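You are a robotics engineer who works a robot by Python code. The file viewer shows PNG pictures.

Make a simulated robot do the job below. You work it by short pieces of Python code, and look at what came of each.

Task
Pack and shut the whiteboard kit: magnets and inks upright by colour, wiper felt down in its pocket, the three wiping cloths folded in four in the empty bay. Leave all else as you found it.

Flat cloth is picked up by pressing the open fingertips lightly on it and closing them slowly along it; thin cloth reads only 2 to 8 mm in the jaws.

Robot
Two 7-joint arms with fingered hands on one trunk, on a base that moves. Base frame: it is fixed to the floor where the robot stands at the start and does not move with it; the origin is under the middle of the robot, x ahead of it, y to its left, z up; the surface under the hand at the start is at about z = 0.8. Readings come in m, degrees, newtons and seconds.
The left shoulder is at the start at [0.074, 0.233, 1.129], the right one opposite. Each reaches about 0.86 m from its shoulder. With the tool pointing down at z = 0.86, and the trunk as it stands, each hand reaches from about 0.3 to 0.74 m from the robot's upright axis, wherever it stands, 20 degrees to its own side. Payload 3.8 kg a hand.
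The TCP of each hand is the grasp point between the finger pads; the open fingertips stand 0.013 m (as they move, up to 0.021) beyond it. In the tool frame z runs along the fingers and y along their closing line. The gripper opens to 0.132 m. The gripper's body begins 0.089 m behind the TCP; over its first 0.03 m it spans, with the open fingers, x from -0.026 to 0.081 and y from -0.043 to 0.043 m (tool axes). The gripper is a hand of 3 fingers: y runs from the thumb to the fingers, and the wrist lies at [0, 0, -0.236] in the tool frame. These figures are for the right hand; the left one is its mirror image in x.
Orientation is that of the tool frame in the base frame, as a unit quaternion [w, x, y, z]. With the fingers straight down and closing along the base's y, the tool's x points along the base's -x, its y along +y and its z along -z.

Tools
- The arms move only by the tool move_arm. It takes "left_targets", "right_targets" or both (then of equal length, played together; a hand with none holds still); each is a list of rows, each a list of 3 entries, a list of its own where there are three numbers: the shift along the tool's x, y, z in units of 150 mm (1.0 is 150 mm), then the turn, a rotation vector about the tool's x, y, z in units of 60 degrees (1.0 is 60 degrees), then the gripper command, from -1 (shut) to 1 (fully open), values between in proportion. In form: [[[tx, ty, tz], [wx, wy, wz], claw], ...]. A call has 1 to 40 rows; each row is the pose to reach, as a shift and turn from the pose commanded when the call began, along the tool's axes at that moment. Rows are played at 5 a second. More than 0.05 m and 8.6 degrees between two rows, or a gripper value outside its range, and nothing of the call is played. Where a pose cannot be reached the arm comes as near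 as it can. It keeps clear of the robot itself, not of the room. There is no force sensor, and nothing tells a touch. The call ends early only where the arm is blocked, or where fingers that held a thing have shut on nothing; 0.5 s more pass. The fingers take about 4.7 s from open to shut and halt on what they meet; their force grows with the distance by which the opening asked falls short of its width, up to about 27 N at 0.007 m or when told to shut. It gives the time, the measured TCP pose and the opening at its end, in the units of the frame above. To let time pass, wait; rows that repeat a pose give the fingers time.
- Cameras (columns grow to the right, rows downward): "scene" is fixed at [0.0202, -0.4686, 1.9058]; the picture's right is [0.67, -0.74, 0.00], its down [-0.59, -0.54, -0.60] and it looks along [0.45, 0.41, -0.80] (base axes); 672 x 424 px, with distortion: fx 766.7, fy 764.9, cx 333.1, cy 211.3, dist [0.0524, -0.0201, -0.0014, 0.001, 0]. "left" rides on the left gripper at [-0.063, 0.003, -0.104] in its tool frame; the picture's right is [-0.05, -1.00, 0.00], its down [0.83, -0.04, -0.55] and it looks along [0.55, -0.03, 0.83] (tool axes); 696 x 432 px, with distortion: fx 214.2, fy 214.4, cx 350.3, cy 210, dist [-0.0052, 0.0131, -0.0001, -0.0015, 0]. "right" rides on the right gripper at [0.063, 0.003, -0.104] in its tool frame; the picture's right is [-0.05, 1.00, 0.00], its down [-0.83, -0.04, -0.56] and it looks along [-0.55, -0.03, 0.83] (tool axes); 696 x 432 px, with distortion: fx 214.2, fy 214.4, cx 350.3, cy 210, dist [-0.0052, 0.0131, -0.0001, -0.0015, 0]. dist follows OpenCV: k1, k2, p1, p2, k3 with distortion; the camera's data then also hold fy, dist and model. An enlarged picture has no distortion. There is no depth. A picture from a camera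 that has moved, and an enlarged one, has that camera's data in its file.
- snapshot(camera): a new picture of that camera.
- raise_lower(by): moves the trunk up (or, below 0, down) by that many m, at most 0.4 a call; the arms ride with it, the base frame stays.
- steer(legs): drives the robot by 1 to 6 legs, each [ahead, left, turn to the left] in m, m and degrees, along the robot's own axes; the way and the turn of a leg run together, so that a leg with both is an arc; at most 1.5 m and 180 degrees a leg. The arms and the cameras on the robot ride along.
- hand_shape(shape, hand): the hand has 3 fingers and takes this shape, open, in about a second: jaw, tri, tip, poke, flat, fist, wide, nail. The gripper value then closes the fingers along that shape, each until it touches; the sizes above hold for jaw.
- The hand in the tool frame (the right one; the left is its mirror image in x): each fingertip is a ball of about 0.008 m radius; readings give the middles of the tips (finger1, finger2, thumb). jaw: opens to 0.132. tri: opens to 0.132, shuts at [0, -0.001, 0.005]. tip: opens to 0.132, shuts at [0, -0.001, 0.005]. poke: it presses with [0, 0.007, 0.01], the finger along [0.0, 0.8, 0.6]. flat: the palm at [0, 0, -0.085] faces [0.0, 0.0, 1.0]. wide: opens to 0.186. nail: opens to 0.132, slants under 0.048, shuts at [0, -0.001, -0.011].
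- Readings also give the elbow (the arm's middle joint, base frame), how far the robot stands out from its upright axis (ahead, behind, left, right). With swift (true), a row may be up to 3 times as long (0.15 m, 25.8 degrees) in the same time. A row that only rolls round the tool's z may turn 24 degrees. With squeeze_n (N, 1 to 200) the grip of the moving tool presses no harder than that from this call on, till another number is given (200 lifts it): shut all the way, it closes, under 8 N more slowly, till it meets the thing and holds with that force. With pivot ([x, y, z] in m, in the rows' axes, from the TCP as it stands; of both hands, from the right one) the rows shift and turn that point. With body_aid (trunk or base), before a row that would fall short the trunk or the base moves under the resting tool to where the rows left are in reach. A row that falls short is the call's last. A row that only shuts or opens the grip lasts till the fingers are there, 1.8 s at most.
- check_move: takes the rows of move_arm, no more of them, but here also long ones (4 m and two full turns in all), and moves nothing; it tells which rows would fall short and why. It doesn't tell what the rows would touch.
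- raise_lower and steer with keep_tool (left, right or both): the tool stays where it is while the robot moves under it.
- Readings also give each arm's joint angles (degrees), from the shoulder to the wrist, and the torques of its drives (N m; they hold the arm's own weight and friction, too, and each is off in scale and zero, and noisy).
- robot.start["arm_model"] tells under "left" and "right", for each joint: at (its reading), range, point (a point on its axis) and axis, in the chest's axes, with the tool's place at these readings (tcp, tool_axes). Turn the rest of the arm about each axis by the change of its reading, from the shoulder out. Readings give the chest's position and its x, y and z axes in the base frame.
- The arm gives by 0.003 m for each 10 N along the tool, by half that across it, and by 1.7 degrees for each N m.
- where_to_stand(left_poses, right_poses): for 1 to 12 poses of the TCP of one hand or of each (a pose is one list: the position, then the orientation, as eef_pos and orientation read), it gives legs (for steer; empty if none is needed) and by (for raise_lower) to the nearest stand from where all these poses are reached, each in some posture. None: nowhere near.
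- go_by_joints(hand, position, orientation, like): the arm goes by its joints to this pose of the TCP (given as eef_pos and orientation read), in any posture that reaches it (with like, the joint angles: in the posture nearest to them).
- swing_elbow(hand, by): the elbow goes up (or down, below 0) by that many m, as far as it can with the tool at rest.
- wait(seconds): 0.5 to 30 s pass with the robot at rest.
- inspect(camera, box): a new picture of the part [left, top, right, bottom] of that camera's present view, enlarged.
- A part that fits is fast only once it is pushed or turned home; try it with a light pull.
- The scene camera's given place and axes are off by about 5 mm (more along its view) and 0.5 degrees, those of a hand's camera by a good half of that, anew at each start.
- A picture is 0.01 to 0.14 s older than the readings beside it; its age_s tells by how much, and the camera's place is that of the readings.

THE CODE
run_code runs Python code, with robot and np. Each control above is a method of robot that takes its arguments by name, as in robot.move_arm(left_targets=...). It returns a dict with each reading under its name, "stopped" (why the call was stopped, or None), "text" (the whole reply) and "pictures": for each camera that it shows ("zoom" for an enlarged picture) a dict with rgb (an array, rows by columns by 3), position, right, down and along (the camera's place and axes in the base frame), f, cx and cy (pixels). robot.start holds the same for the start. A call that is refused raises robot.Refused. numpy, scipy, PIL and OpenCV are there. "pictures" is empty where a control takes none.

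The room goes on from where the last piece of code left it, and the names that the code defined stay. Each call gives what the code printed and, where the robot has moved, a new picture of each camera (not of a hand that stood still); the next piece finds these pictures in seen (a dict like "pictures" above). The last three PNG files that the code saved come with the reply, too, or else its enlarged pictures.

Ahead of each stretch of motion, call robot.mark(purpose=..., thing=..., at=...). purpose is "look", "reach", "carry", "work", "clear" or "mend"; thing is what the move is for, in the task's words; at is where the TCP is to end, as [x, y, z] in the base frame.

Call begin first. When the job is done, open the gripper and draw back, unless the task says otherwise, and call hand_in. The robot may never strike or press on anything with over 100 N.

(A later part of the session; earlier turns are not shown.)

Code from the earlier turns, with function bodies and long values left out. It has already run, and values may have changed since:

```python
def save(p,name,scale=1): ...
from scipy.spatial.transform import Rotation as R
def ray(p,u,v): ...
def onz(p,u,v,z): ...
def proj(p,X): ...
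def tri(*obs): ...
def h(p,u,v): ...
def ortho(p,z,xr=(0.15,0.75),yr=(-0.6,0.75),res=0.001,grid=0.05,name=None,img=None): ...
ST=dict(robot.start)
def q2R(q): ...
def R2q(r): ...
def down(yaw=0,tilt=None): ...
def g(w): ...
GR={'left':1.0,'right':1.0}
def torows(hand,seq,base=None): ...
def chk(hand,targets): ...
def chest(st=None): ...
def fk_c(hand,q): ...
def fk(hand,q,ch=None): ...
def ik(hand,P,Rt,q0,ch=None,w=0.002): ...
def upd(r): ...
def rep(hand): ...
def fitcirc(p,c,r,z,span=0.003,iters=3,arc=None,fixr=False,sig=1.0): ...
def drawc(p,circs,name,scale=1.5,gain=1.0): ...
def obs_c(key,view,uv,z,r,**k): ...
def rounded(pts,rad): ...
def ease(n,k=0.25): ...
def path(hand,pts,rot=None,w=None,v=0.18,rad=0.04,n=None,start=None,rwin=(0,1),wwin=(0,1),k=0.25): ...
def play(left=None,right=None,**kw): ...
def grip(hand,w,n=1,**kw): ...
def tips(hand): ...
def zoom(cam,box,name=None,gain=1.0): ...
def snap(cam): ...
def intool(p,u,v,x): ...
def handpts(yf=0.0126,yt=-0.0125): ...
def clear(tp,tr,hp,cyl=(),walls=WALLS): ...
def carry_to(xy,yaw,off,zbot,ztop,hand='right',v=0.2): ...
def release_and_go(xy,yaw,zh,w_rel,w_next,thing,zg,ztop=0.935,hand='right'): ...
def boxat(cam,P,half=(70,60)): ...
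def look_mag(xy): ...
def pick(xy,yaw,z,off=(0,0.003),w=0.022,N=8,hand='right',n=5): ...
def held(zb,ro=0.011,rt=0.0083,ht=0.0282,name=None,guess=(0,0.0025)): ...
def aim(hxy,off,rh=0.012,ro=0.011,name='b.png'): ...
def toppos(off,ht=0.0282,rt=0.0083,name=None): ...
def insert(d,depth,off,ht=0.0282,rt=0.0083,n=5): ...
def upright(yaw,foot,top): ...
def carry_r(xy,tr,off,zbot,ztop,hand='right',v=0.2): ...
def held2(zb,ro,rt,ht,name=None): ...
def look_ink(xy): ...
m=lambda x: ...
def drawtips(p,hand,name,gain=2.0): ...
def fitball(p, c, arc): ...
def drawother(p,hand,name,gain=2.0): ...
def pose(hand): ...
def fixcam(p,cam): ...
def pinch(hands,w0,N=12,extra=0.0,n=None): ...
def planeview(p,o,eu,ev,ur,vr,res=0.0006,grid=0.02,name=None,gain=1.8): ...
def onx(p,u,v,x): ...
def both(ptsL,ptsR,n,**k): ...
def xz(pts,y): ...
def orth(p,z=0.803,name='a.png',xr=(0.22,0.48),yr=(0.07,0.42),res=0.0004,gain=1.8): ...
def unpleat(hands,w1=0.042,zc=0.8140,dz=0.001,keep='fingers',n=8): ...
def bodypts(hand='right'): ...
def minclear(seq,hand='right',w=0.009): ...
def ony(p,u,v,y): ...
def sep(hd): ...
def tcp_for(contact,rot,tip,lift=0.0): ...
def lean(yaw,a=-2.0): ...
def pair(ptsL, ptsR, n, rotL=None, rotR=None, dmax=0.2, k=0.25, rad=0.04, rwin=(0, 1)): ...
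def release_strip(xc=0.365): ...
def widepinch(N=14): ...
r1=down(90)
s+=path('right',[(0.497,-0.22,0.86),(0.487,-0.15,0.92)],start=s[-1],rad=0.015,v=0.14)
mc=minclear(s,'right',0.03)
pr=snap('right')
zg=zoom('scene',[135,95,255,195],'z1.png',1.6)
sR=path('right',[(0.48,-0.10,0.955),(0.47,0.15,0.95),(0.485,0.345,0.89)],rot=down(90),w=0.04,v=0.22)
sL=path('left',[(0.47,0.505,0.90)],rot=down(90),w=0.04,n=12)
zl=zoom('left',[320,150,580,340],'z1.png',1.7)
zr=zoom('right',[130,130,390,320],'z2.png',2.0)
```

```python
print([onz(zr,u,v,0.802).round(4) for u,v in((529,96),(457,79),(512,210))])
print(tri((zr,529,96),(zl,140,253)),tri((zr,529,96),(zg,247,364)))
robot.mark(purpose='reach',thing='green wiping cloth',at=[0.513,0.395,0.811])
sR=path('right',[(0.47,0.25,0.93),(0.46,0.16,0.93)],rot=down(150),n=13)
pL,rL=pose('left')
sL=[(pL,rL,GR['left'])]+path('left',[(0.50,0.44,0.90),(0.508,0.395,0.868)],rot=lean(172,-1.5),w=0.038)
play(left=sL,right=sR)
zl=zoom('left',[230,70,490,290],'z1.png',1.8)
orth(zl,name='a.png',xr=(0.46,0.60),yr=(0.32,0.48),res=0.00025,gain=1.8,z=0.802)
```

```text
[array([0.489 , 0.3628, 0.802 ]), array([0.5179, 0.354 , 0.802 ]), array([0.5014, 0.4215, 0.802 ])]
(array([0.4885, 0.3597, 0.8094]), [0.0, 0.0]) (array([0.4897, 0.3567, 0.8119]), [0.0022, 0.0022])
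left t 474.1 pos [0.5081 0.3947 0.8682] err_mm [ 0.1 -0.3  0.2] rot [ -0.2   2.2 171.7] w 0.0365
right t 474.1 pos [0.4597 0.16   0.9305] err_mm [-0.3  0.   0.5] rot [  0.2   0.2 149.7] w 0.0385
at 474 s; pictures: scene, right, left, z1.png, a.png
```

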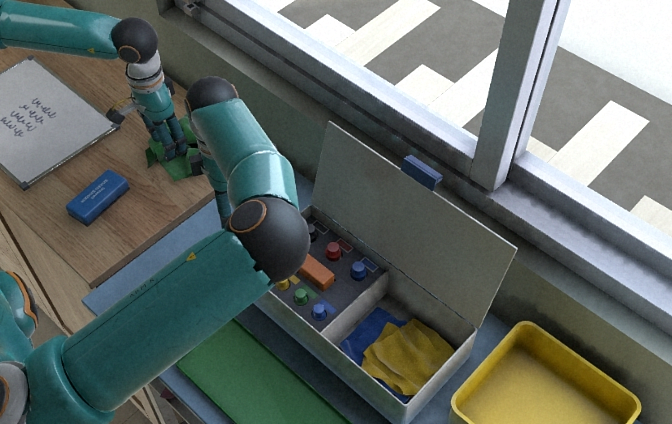

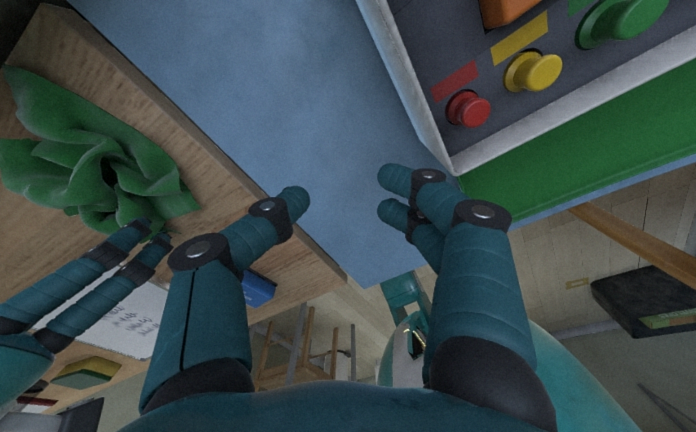

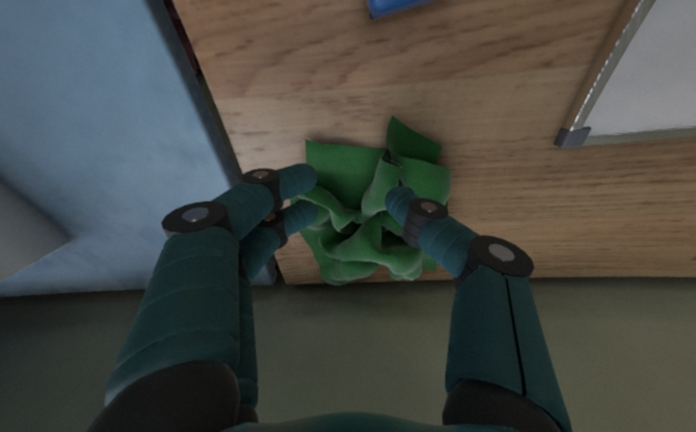

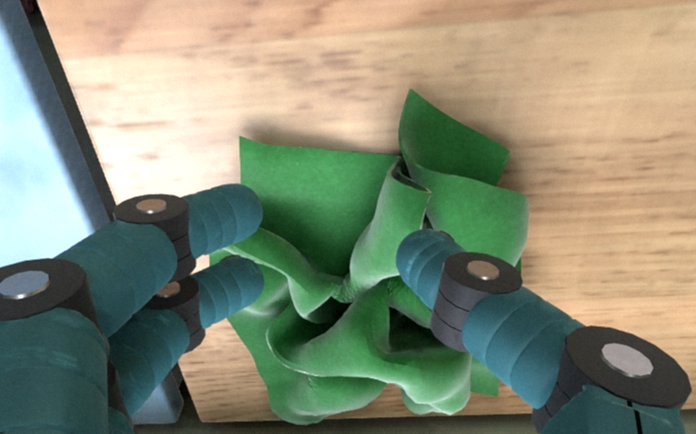

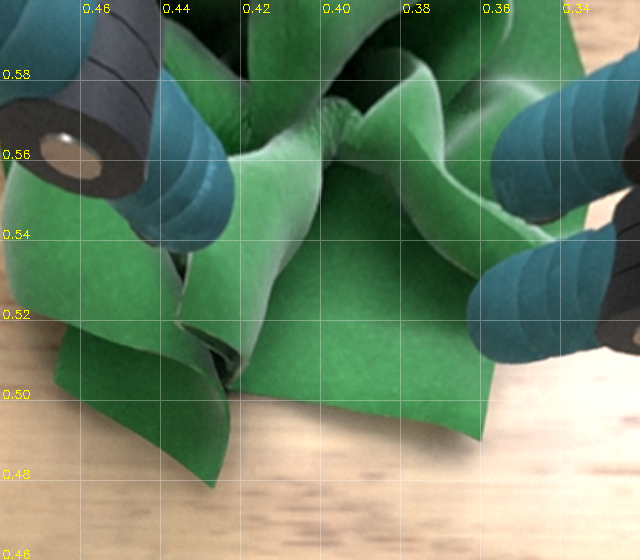

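```python
r1=lean(171,-1.5)
s=path('left',[(0.5105,0.385,0.84),(0.5115,0.385,0.818)],rot=r1,w=0.02,n=5,wwin=(0,0.5),rad=0.01)
s+=[(np.array([0.5122,0.3893,0.8175]),r1,g(0.029)),(np.array([0.513,0.3935,0.817]),r1,g(0.038)),(np.array([0.513,0.3935,0.8112]),r1,g(0.038))]
play(left=s);print(tips('left'))
zl=zoom('left',[250,110,450,280],'z1.png',1.9)
pinch('left',0.038,N=12,extra=0.0008,n=8)
print(sep('left'))
zl=zoom('left',[250,110,450,280],'z2.png',1.9)
```

```text
left t 476.2 pos [0.5129 0.393  0.8149] err_mm [-0.1 -0.5  3.7] rot [ -0.3   2.1 171.3] w 0.0381
[[0.4975 0.3679 0.8105]
 [0.5213 0.3659 0.8109]
 [0.5166 0.4181 0.8105]]
left t 480.0 pos [0.5134 0.3936 0.8144] err_mm [0.5 0.6 0.3] rot [ -0.3   2.2 171.3] w 0.0
left [[-0.0116, 0.0031, 0.0047], [0.0122, 0.0038, 0.0049], [-0.0001, -0.0059, 0.0028]] [11.63, 3.63, 4.37, -0.12, 0.21, -0.3, 0.05]
0.0096
at 480 s; pictures: scene, left, z1.png, z2.png
```

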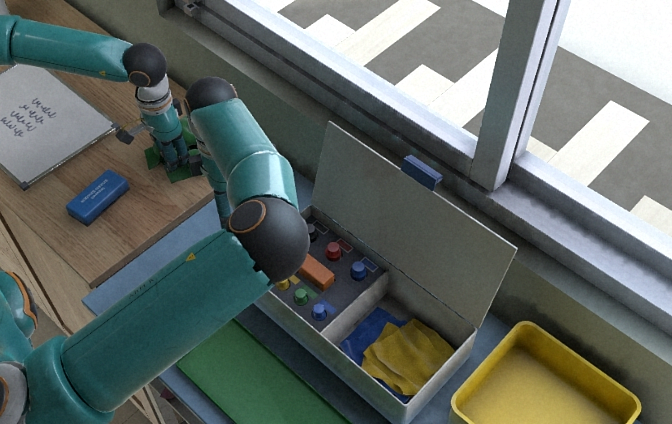

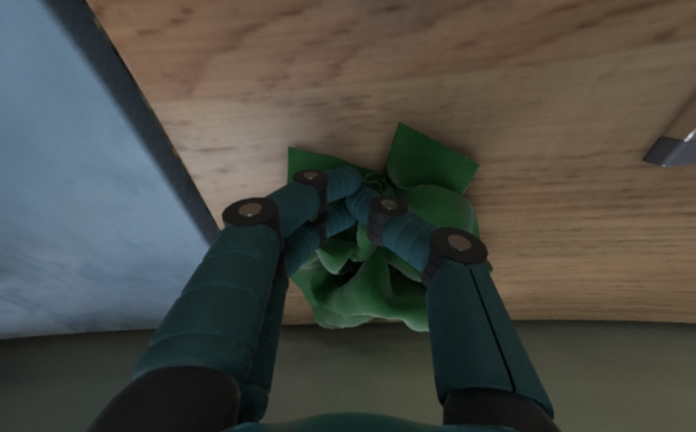

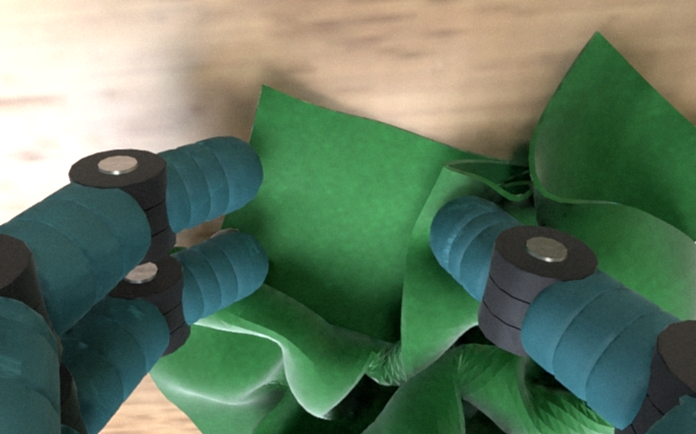

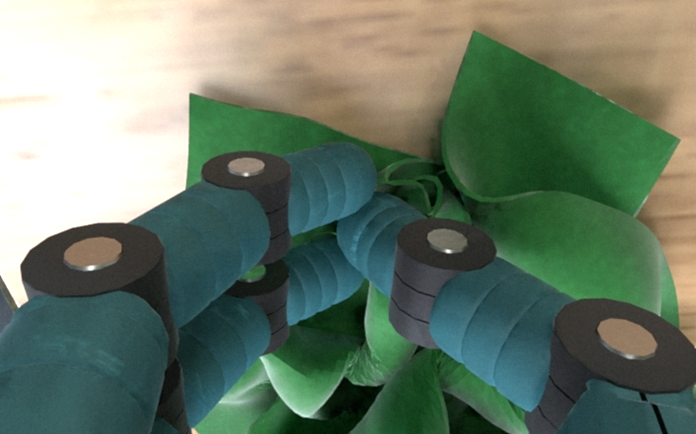

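```python
robot.mark(purpose='mend',thing='green wiping cloth',at=[0.505,0.385,0.86])
play(left=path('left',[(0.511,0.392,0.835),(0.503,0.385,0.862)],w=0.036,n=5,wwin=(0.3,1)))
zl=zoom('left',[230,70,490,290],'z1.png',1.8)
orth(zl,name='a.png',xr=(0.46,0.60),yr=(0.32,0.48),res=0.00025,gain=1.8,z=0.802)
```

```text
left t 481.5 pos [0.5023 0.3854 0.8582] err_mm [-0.7  0.4 -3.8] rot [ -0.2   2.2 171.3] w 0.036
at 481 s; pictures: scene, left, z1.png, a.png
```

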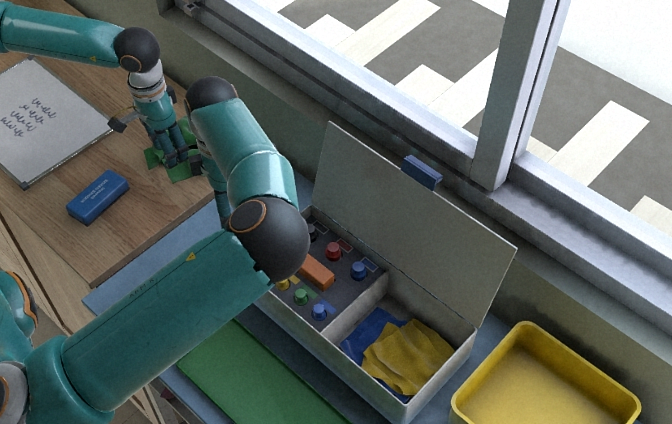

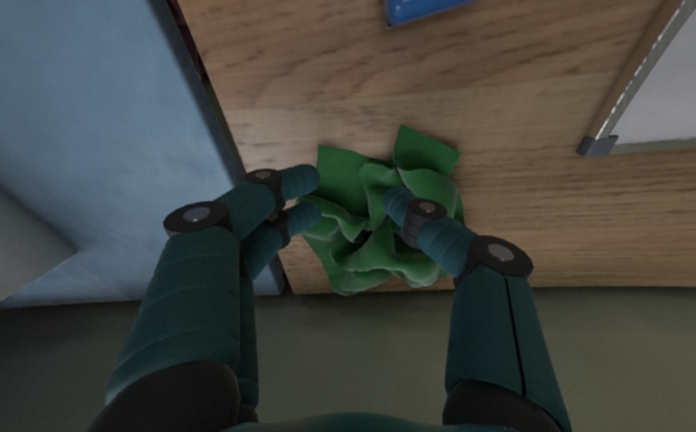

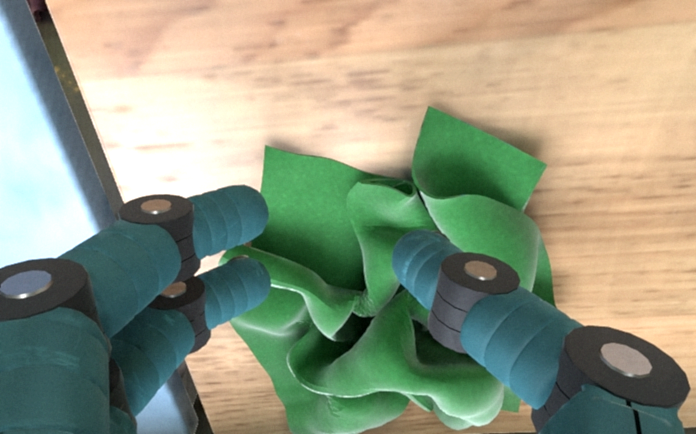

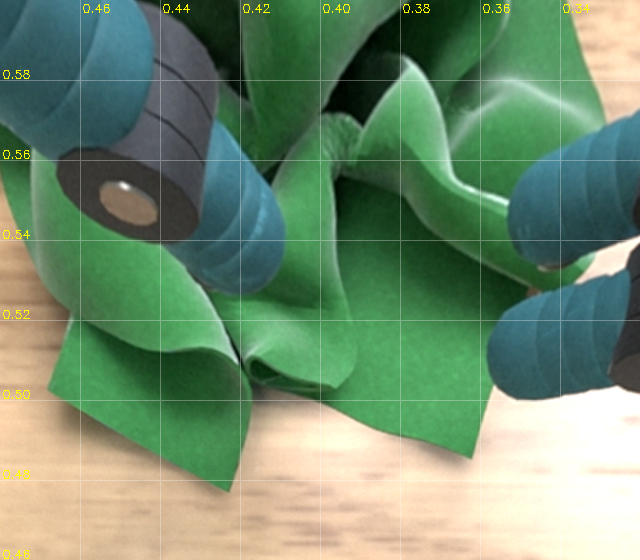

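```python
rD=down(171)*R.from_rotvec([7,0,0],degrees=True)
tipM=np.array([0,0.0145,0.0048]);c=g(0.013)
robot.mark(purpose='mend',thing='green wiping cloth',at=tcp_for((0.435,0.318),rD,tipM).round(3).tolist())
s=path('left',[tcp_for((0.5055,0.368),rD,tipM,0.02),tcp_for((0.5055,0.368),rD,tipM,0.002)],rot=rD,w=0.013,n=5,wwin=(0,0.5),rad=0.008)
s+=[(tcp_for((0.5055,0.368),rD,tipM,-0.004),rD,c)]
s+=path('left',[tcp_for((0.435,0.319),rD,tipM,-0.004)],start=s[-1],n=7)
play(left=s);print(tips('left'))
zl=zoom('left',[230,110,520,340],'z1.png',1.8)
zr=zoom('right',[30,90,290,290],'z2.png',2.0)
```

```text
STOPPED: stopped in row 12 (left hand): the held thing left the tool; the commanded pose is now the measured one
left t 484.6 pos [0.4432 0.3372 0.8157] err_mm [6.  4.6 3.2] rot [ -1.  -10.3 170.6] w 0.014
[[0.4291 0.3243 0.8094]
 [0.4524 0.3201 0.809 ]
 [0.4465 0.3528 0.8135]]
at 485 s; pictures: scene, left, z1.png, z2.png
```

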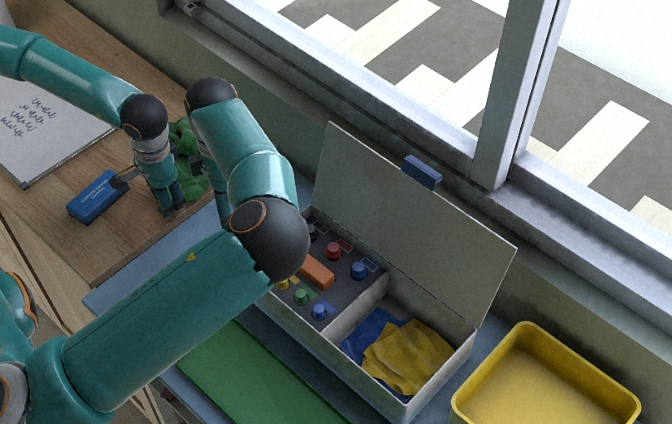

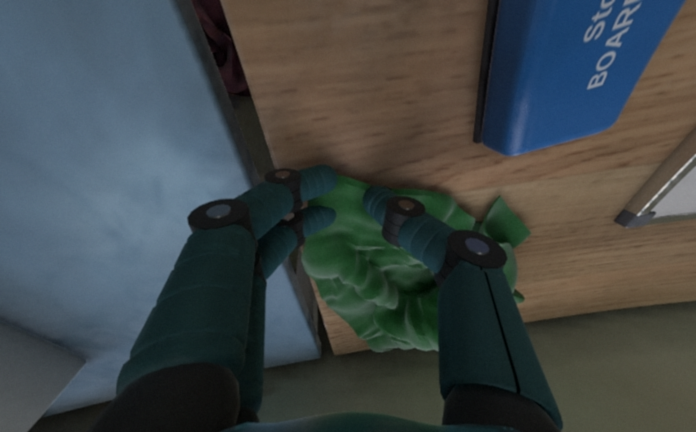

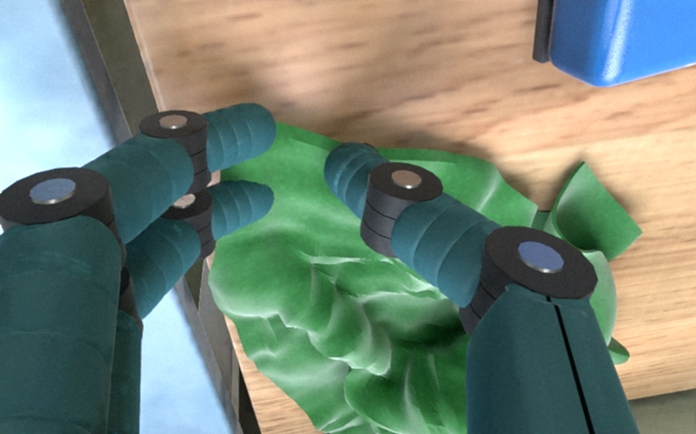

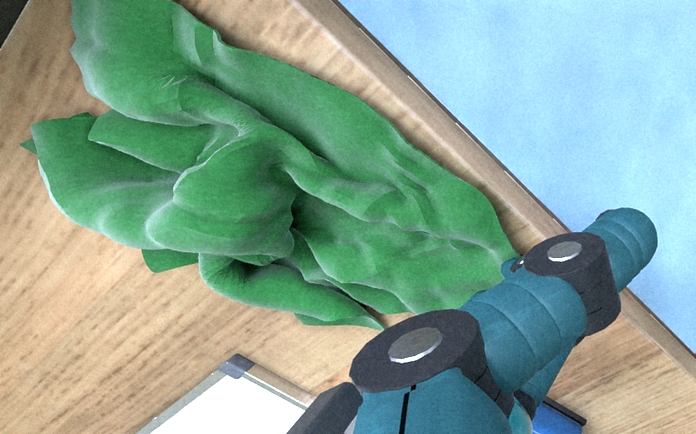

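```python
orth(zl,name='a.png',xr=(0.39,0.55),yr=(0.28,0.46),res=0.00025,gain=1.8,z=0.802)
zl2=zoom('left',[270,140,420,270],'z1.png',1.9)
print(ST['left_fingertips'],GR['left'],ST['left_width'])
```

```text
[[-0.0119, 0.0156, 0.0044], [0.0118, 0.0161, 0.0048], [0.0008, -0.0155, 0.0041]] -0.803030303030303 0.014
at 485 s; pictures: a.png, z1.png
```

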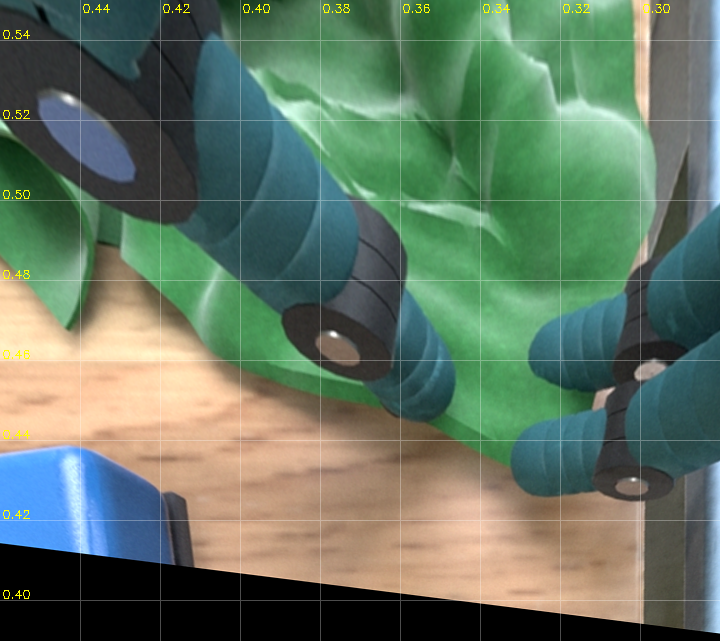

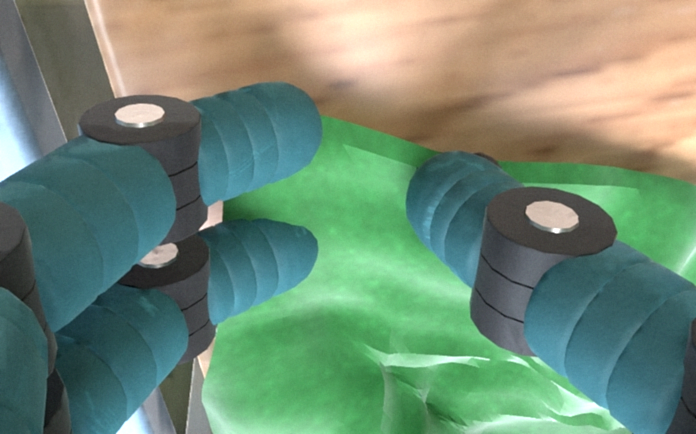

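```python
robot.mark(purpose='reach',thing='green wiping cloth',at=[0.462,0.352,0.811])
r1=lean(159,-1.5)
p0,r0=pose('left')
s=path('left',[p0+[0.002,0.003,0.012],(0.4615,0.3515,0.826)],rot=r1,w=0.042,n=5,rad=0.005,wwin=(0.15,1))
s+=[(np.array([0.462,0.3515,z]),r1,g(0.042)) for z in(0.818,0.8112)]
play(left=s);print(tips('left'))
zl=zoom('left',[250,110,450,280],'z1.png',1.9)
```

```text
left t 486.4 pos [0.4629 0.351  0.8139] err_mm [ 0.9 -0.5  2.7] rot [  0.3   1.8 159. ] w 0.0414
[[0.4414 0.3272 0.8098]
 [0.4636 0.3193 0.8097]
 [0.4739 0.3788 0.8085]]
at 486 s; pictures: scene, left, z1.png
```

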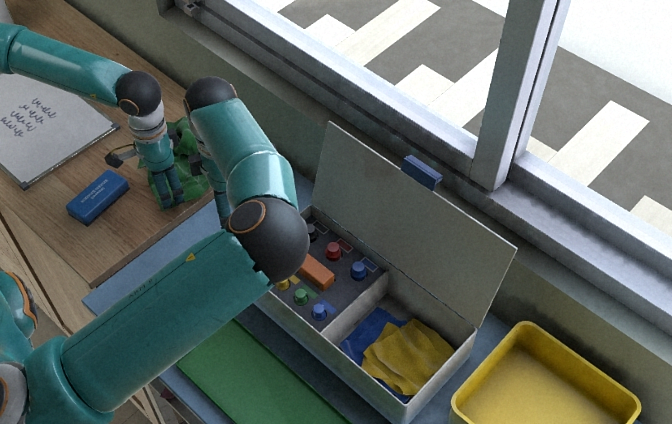

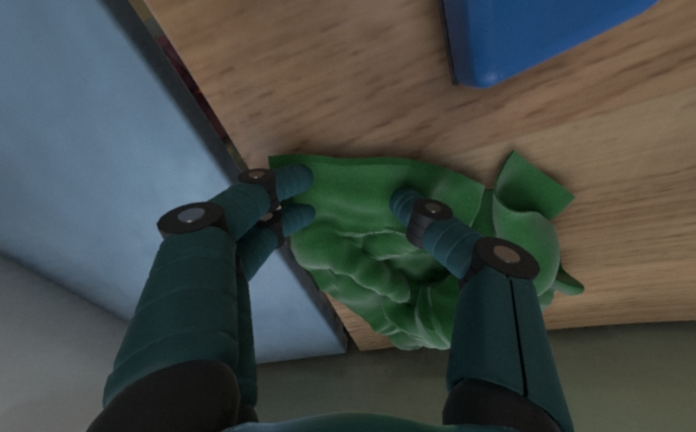

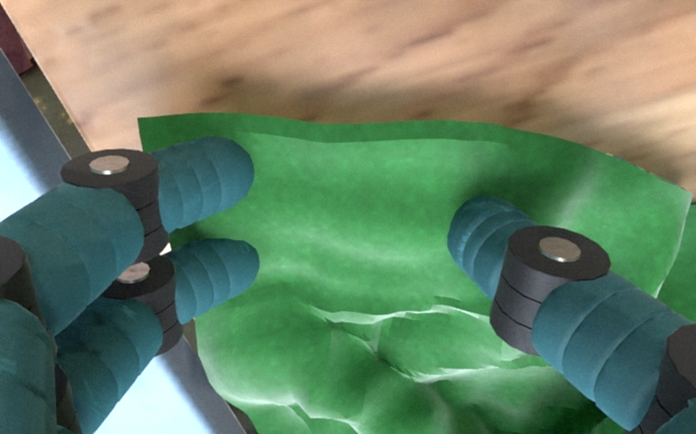

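```python
pinch('left',0.042,N=12,extra=0.0008,n=9)
print(sep('left'))
zl=zoom('left',[250,110,450,280],'z1.png',1.9)
robot.mark(purpose='work',thing='green wiping cloth',at=[0.29,0.2,0.835])
play(left=path('left',[(0.458,0.347,0.836)],n=2))
print(sep('left'))
zl=zoom('left',[250,110,450,280],'z2.png',1.9)
```

```text
left t 489.8 pos [0.4624 0.3507 0.8112] err_mm [-0.5 -0.3 -1.9] rot [  0.5   2.3 158.9] w 0.0092
left [[-0.0125, 0.0081, 0.0028], [0.0117, 0.0069, 0.003], [0.0001, -0.0061, 0.0008]] [13.27, 5.02, 4.68, -0.34, -0.13, 0.23, 0.09]
0.0138
left t 490.7 pos [0.4578 0.3479 0.8344] err_mm [-0.2  0.9 -1.6] rot [  0.6   2.1 159. ] w 0.007
0.0138
at 491 s; pictures: scene, left, z1.png, z2.png
```

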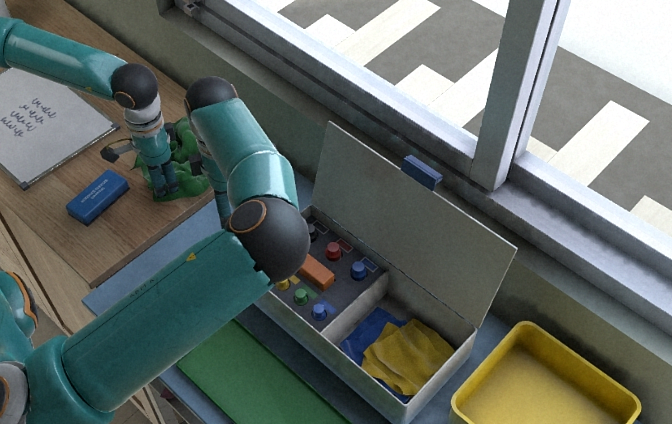

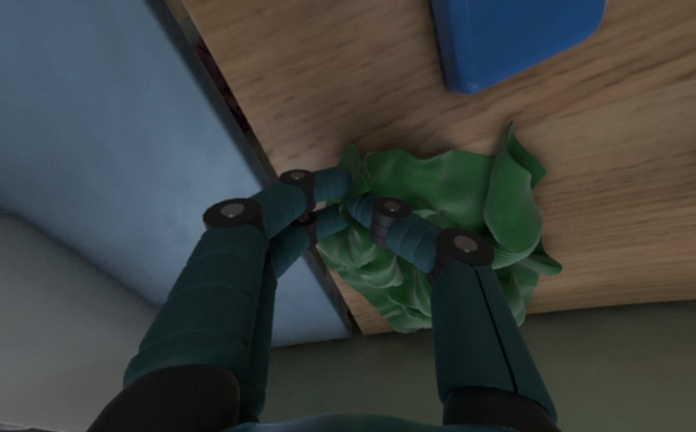

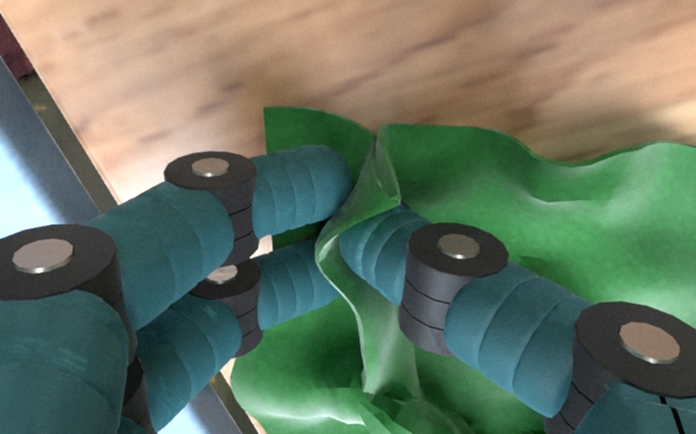

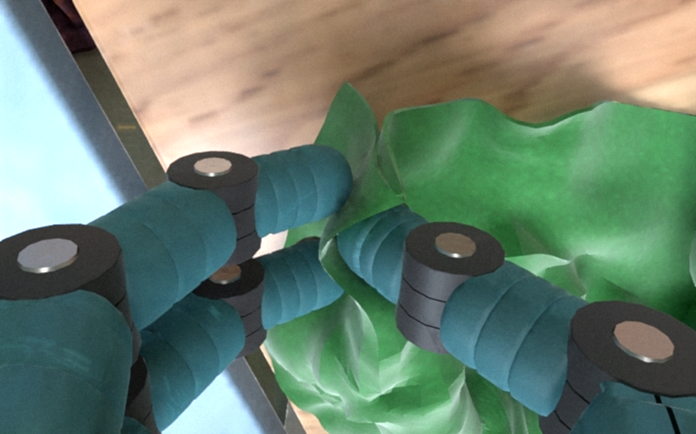

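```python
print(chk('left',[(np.array([0.335,0.19,0.835]),down(159)),(np.array([0.28,0.17,0.835]),down(159))])[:200])
print(chk('right',[(np.array([0.53,0.19,0.93]),down(185))])[:200])
sL=path('left',[(0.34,0.195,0.836),(0.28,0.17,0.836)],rot=down(159),v=0.13,rad=0.04)
sR=path('right',[(0.525,0.19,0.935)],rot=down(183),n=7)
play(left=sL,right=sR);print(sep('left'))
pr=snap('right');orth(pr,name='b.png',xr=(0.26,0.64),yr=(0.08,0.46),res=0.0006,gain=2.1)
pl=snap('left');orth(pl,name='a.png',xr=(0.26,0.64),yr=(0.08,0.46),res=0.0006,gain=1.9)
```

```text
every row is in reach
left fingertips at the last pose, as now bent (base frame): [[0.26, 0.168, 0.83], [0.283, 0.16, 0.83], [0.276, 0.177, 0.832]]
every row is in reach
right fingertips at the last pose, as now bent (base frame): [[0.544, 0.163, 0.924], [0.52, 0.161, 0.924], [0.527, 0.219, 0.926]]
left t 494.1 pos [0.2806 0.1699 0.8352] err_mm [ 0.6 -0.1 -0.8] rot [  0.2   0.3 159. ] w 0.0033
right t 494.1 pos [0.5243 0.1902 0.9347] err_mm [-0.7  0.2 -0.3] rot [   0.     0.2 -177.1] w 0.0385
0.0138
at 494 s; pictures: scene, right, left, b.png, a.png
```

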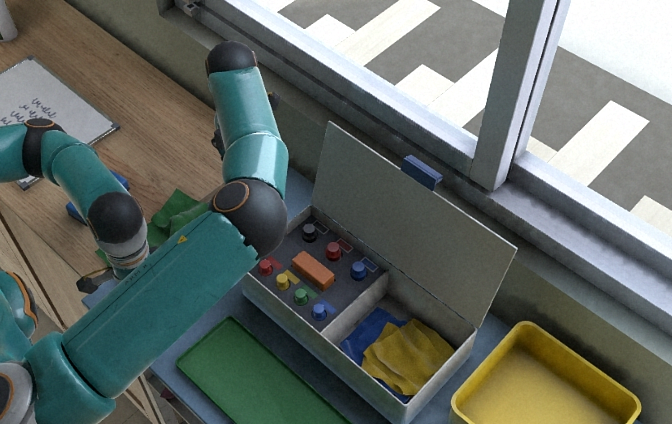

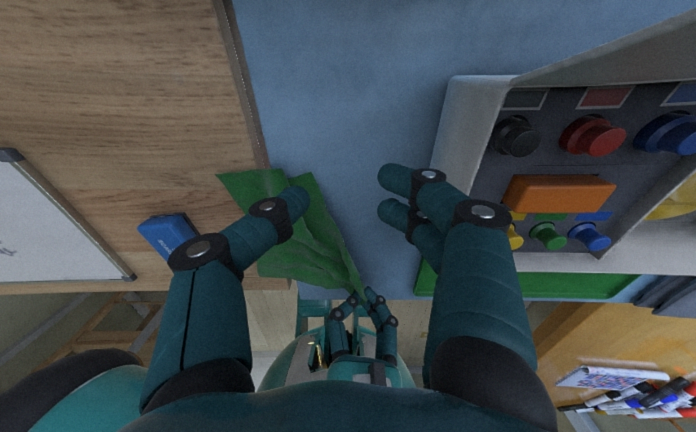

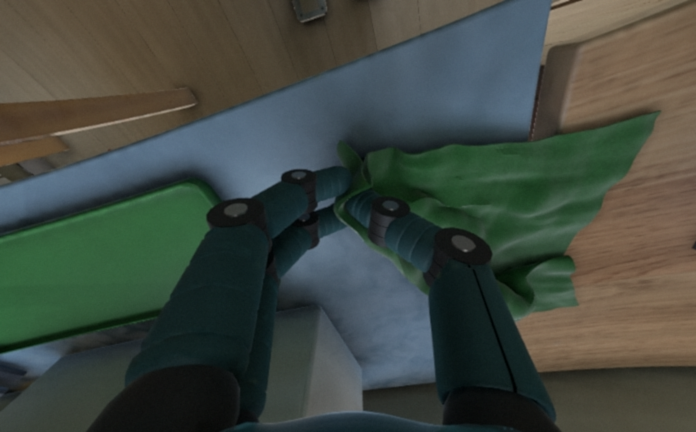

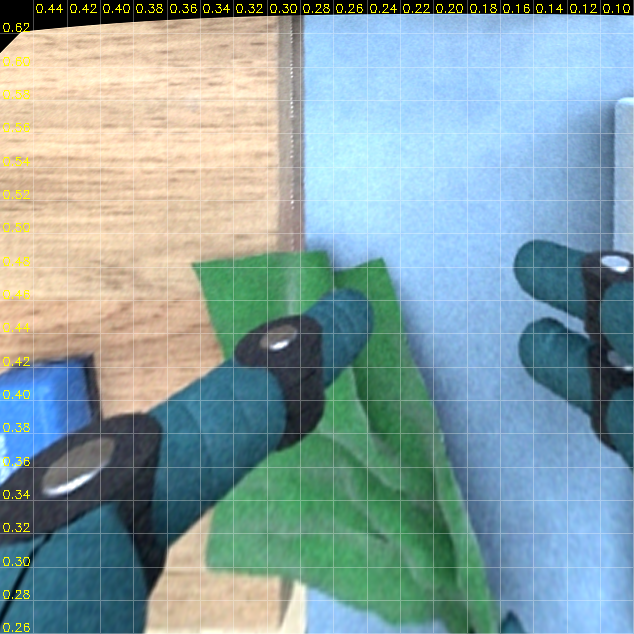

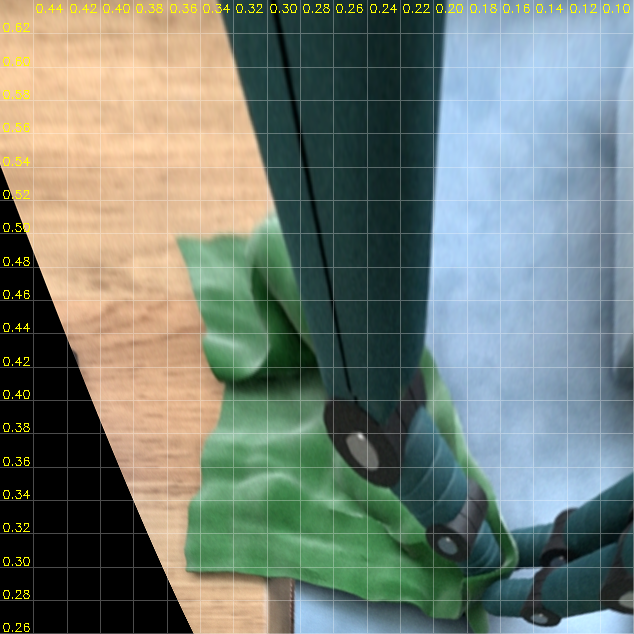

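```python
zr=zoom('right',[205,150,385,320],'z2.png',2.4)
zs=zoom('scene',[130,175,230,255],'z3.png',1.8)
zl=zoom('left',[320,100,670,340],'z1.png',2.0)
```

```text
at 494 s; pictures: z2.png, z3.png, z1.png
```

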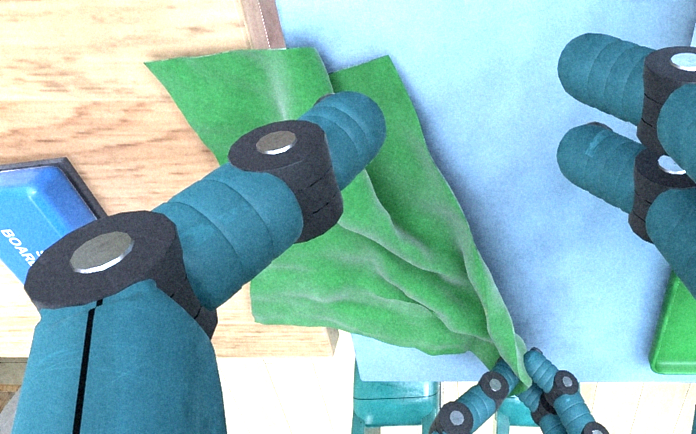

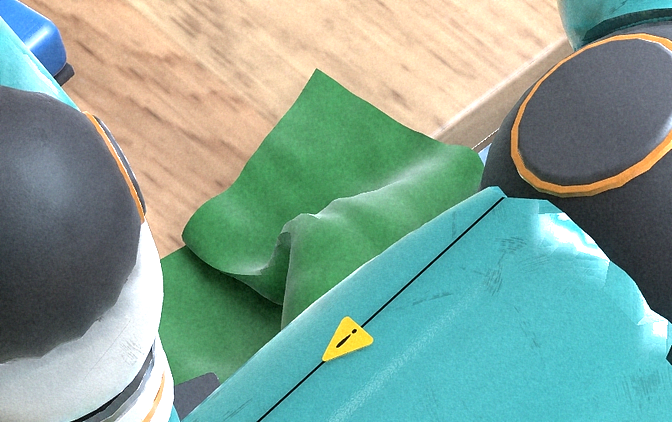

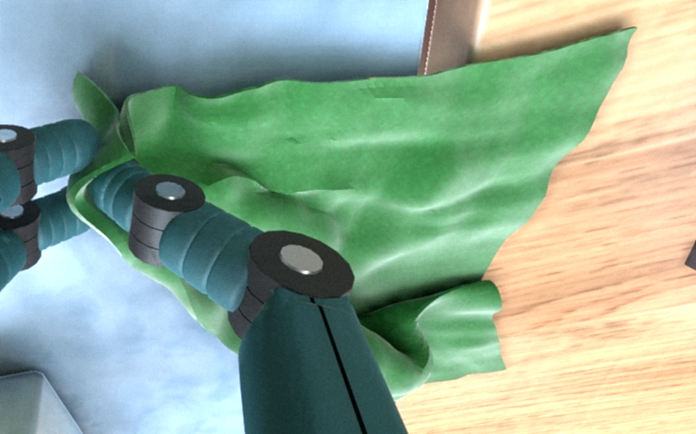

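```python
rD=down(195)*R.from_rotvec([8,0,0],degrees=True)
tipM=np.array([0,0.0145,0.0048])
robot.mark(purpose='reach',thing='green wiping cloth',at=tcp_for((0.462,0.234),rD,tipM).round(3).tolist())
play(right=path('right',[tcp_for((0.465,0.228),rD,tipM,0.045)],rot=rD,w=0.013))
zr=zoom('right',[220,90,480,310],'z2.png',2.4)
orth(zr,name='b.png',xr=(0.38,0.54),yr=(0.16,0.34),res=0.00025,gain=2.4,z=0.802)
```

```text
right t 495.6 pos [0.4617 0.2409 0.8614] err_mm [ 0.2 -0.3 -0.4] rot [  -1.3   11.2 -164.7] w 0.0169
at 496 s; pictures: scene, right, z2.png, b.png
```

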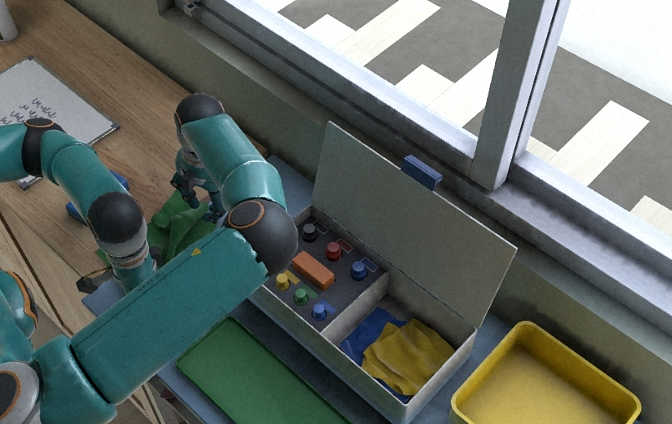

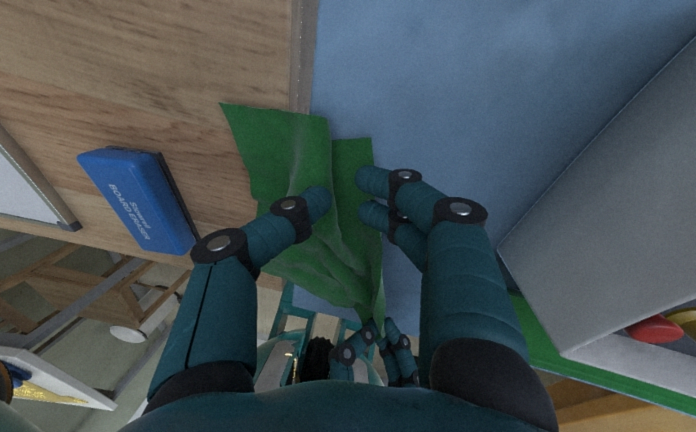

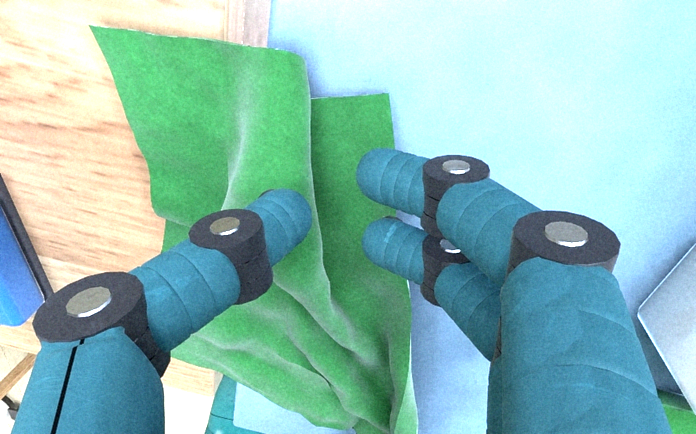

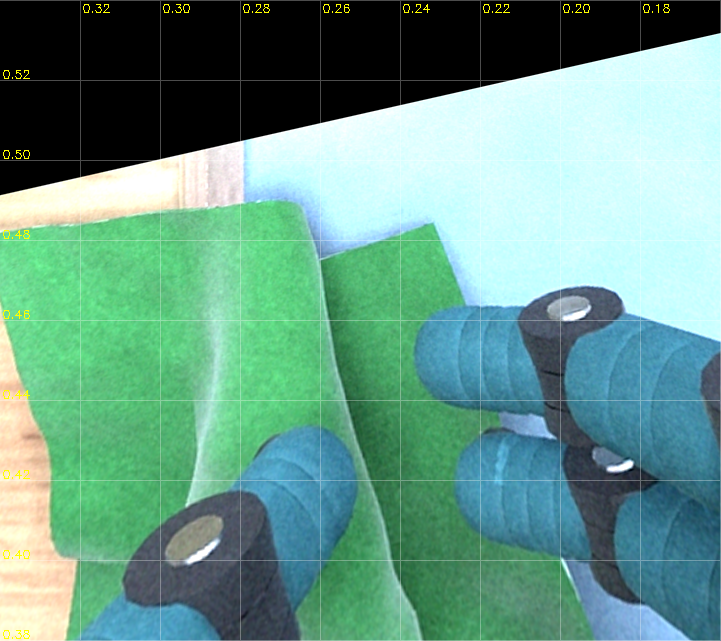

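```python
robot.mark(purpose='work',thing='green wiping cloth',at=tcp_for((0.47,0.166),rD,tipM).round(3).tolist())
c=g(0.013);rE=down(183)*R.from_rotvec([8,0,0],degrees=True)
s=[(tcp_for(P,rD,tipM,h),rD,c) for P,h in(((0.465,0.223),0.028),((0.465,0.222),0.010),((0.464,0.227),0.004),((0.462,0.2345),0.003),((0.462,0.2345),-0.004))]
s+=path('right',[tcp_for((0.468,0.166),rE,tipM,-0.004)],rot=rE,start=s[-1],n=7)
play(right=s);print(tips('right'),sep('left'))
zr=zoom('right',[170,90,470,330],'z2.png',2.4)
orth(zr,name='b.png',xr=(0.38,0.54),yr=(0.12,0.30),res=0.00025,gain=2.4,z=0.802)
```

```text
right t 498.5 pos [0.4681 0.1822 0.8166] err_mm [0.8 2.5 3.8] rot [   0.2   12.9 -176.2] w 0.0129
[[0.4803 0.1703 0.8098]
 [0.4576 0.168  0.8096]
 [0.467  0.1978 0.8154]] 0.0138
at 498 s; pictures: scene, right, z2.png, b.png
```

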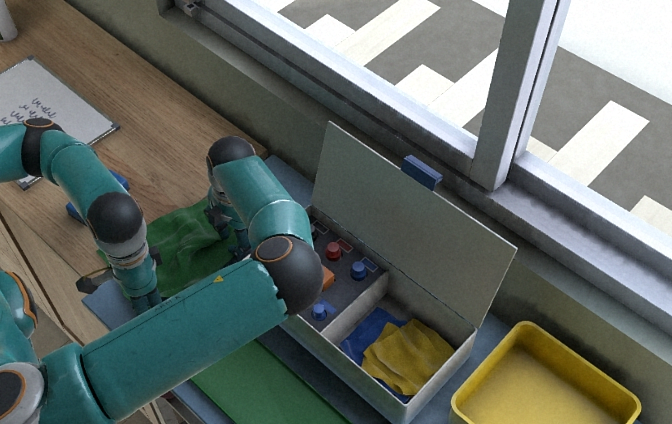

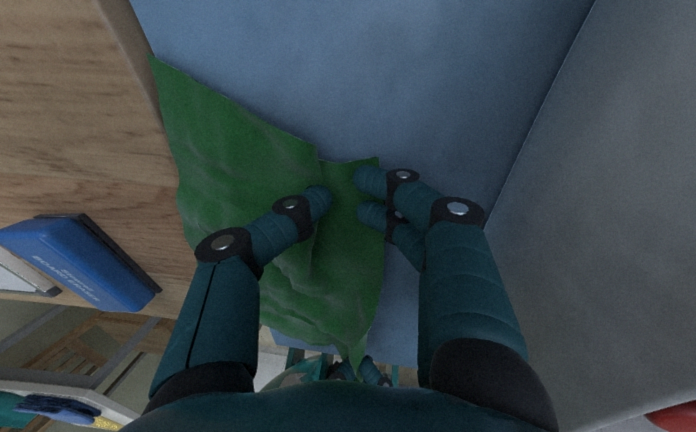

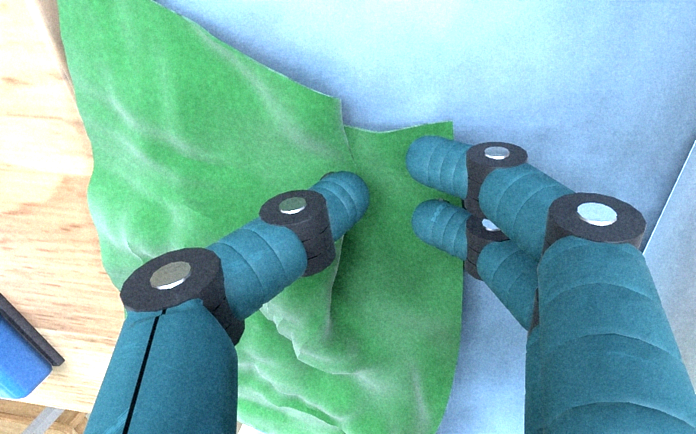

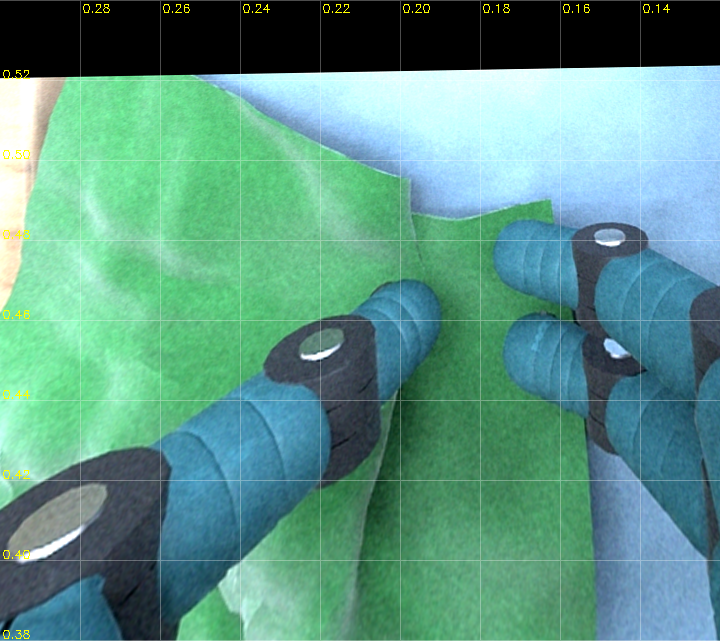

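```python
robot.mark(purpose='mend',thing='green wiping cloth',at=[0.468,0.2,0.812])
def pinned(P,yaw,tl,w,h):
    r=down(yaw)*R.from_rotvec([tl,0,0],degrees=True)
    return (tcp_for(P,r,np.array([0,0.008+w/2,0.0048]),h),r,g(w))
F=(0.4685,0.1685)
s=[pinned(F,183,8,0.013,0.012),pinned(F,183,5,0.003,0.012),pinned(F,183,5,0.003,0.003),pinned(F,183,5,0.003,-0.003)]
for w in np.arange(0.012,0.058,0.005): s.append(pinned(F,183,np.degrees(0.0008/(w+0.016)),w,-0.003))
play(right=s);print(tips('right'),sep('left'))
zr=zoom('right',[170,90,470,330],'z2.png',2.4)
```

```text
right t 501.8 pos [0.4674 0.2015 0.814 ] err_mm [ 0.8 -3.4  1.8] rot [  -0.4    0.4 -177.2] w 0.0394
[[0.4801 0.1756 0.8098]
 [0.4568 0.1763 0.8097]
 [0.4663 0.2257 0.812 ]] 0.0138
at 502 s; pictures: scene, right, z2.png
```

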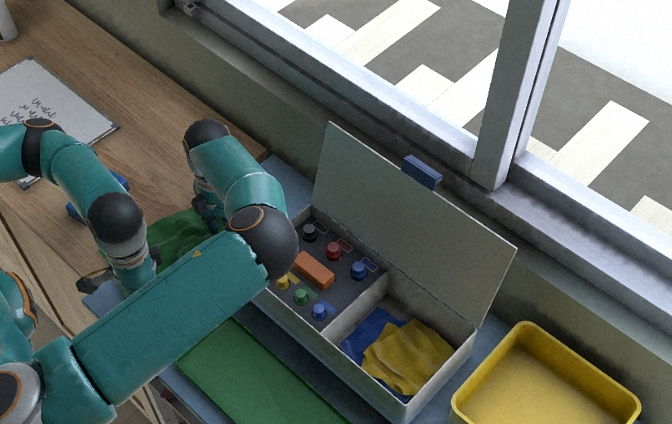

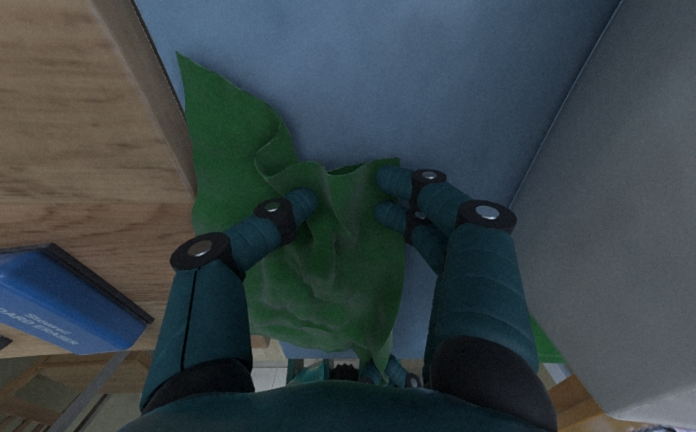

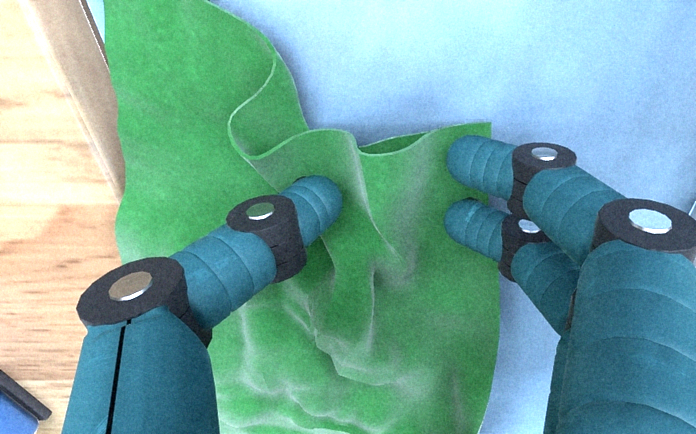

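```python
r=robot.inspect(camera='right',box=[230,90,420,230]);zr=fixcam(r['pictures']['zoom'],'right');save(np.clip(zr['rgb']*2.4,0,255).astype(np.uint8),'z2.png')
print({k:v for k,v in r.items() if k.startswith('right')})
orth(zr,name='b.png',xr=(0.42,0.56),yr=(0.14,0.30),res=0.00022,gain=2.4,z=0.806)
zs=zoom('scene',[140,180,260,280],'z3.png',1.9)
```

```text
{}
at 502 s; pictures: z2.png, b.png, z3.png
```

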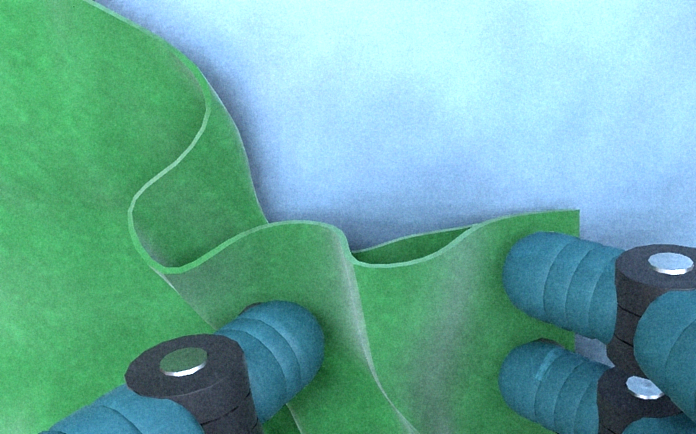

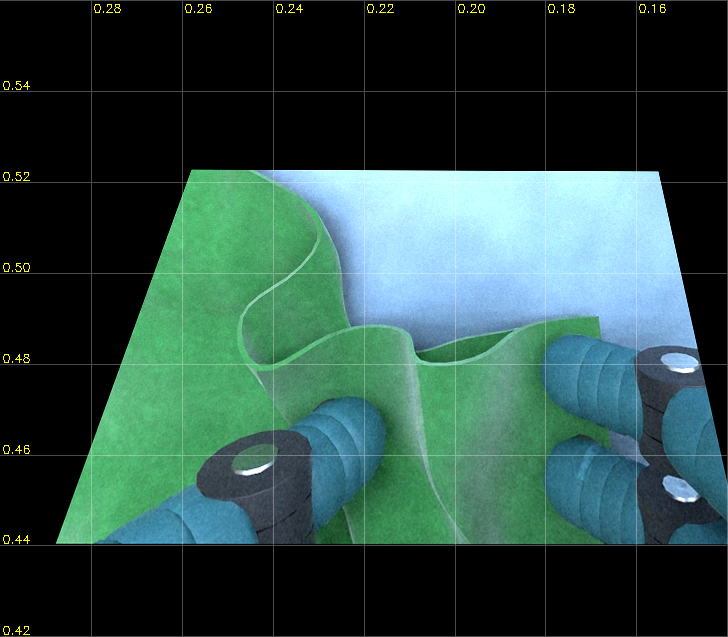

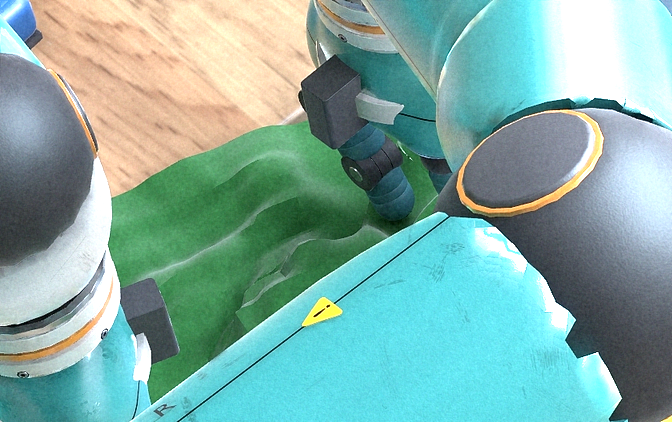

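```python
F=(0.4685,0.175)
s=[pinned(F,183,0,0.04,0.0005)]*2
for w in np.arange(0.044,0.082,0.004): s.append(pinned(F,183,0,w,-0.0005))
s+=[s[-1]]
play(right=s);print(tips('right'),sep('left'))
zr=zoom('right',[170,70,470,300],'z2.png',2.4)
```

```text
right t 505.0 pos [0.4656 0.2227 0.8144] err_mm [-0.4 -0.2  0.1] rot [   0.2   -0.9 -176.8] w 0.0834
[[0.4809 0.1731 0.8088]
 [0.4563 0.1745 0.8092]
 [0.4637 0.2617 0.8101]] 0.0138
at 505 s; pictures: scene, right, z2.png
```

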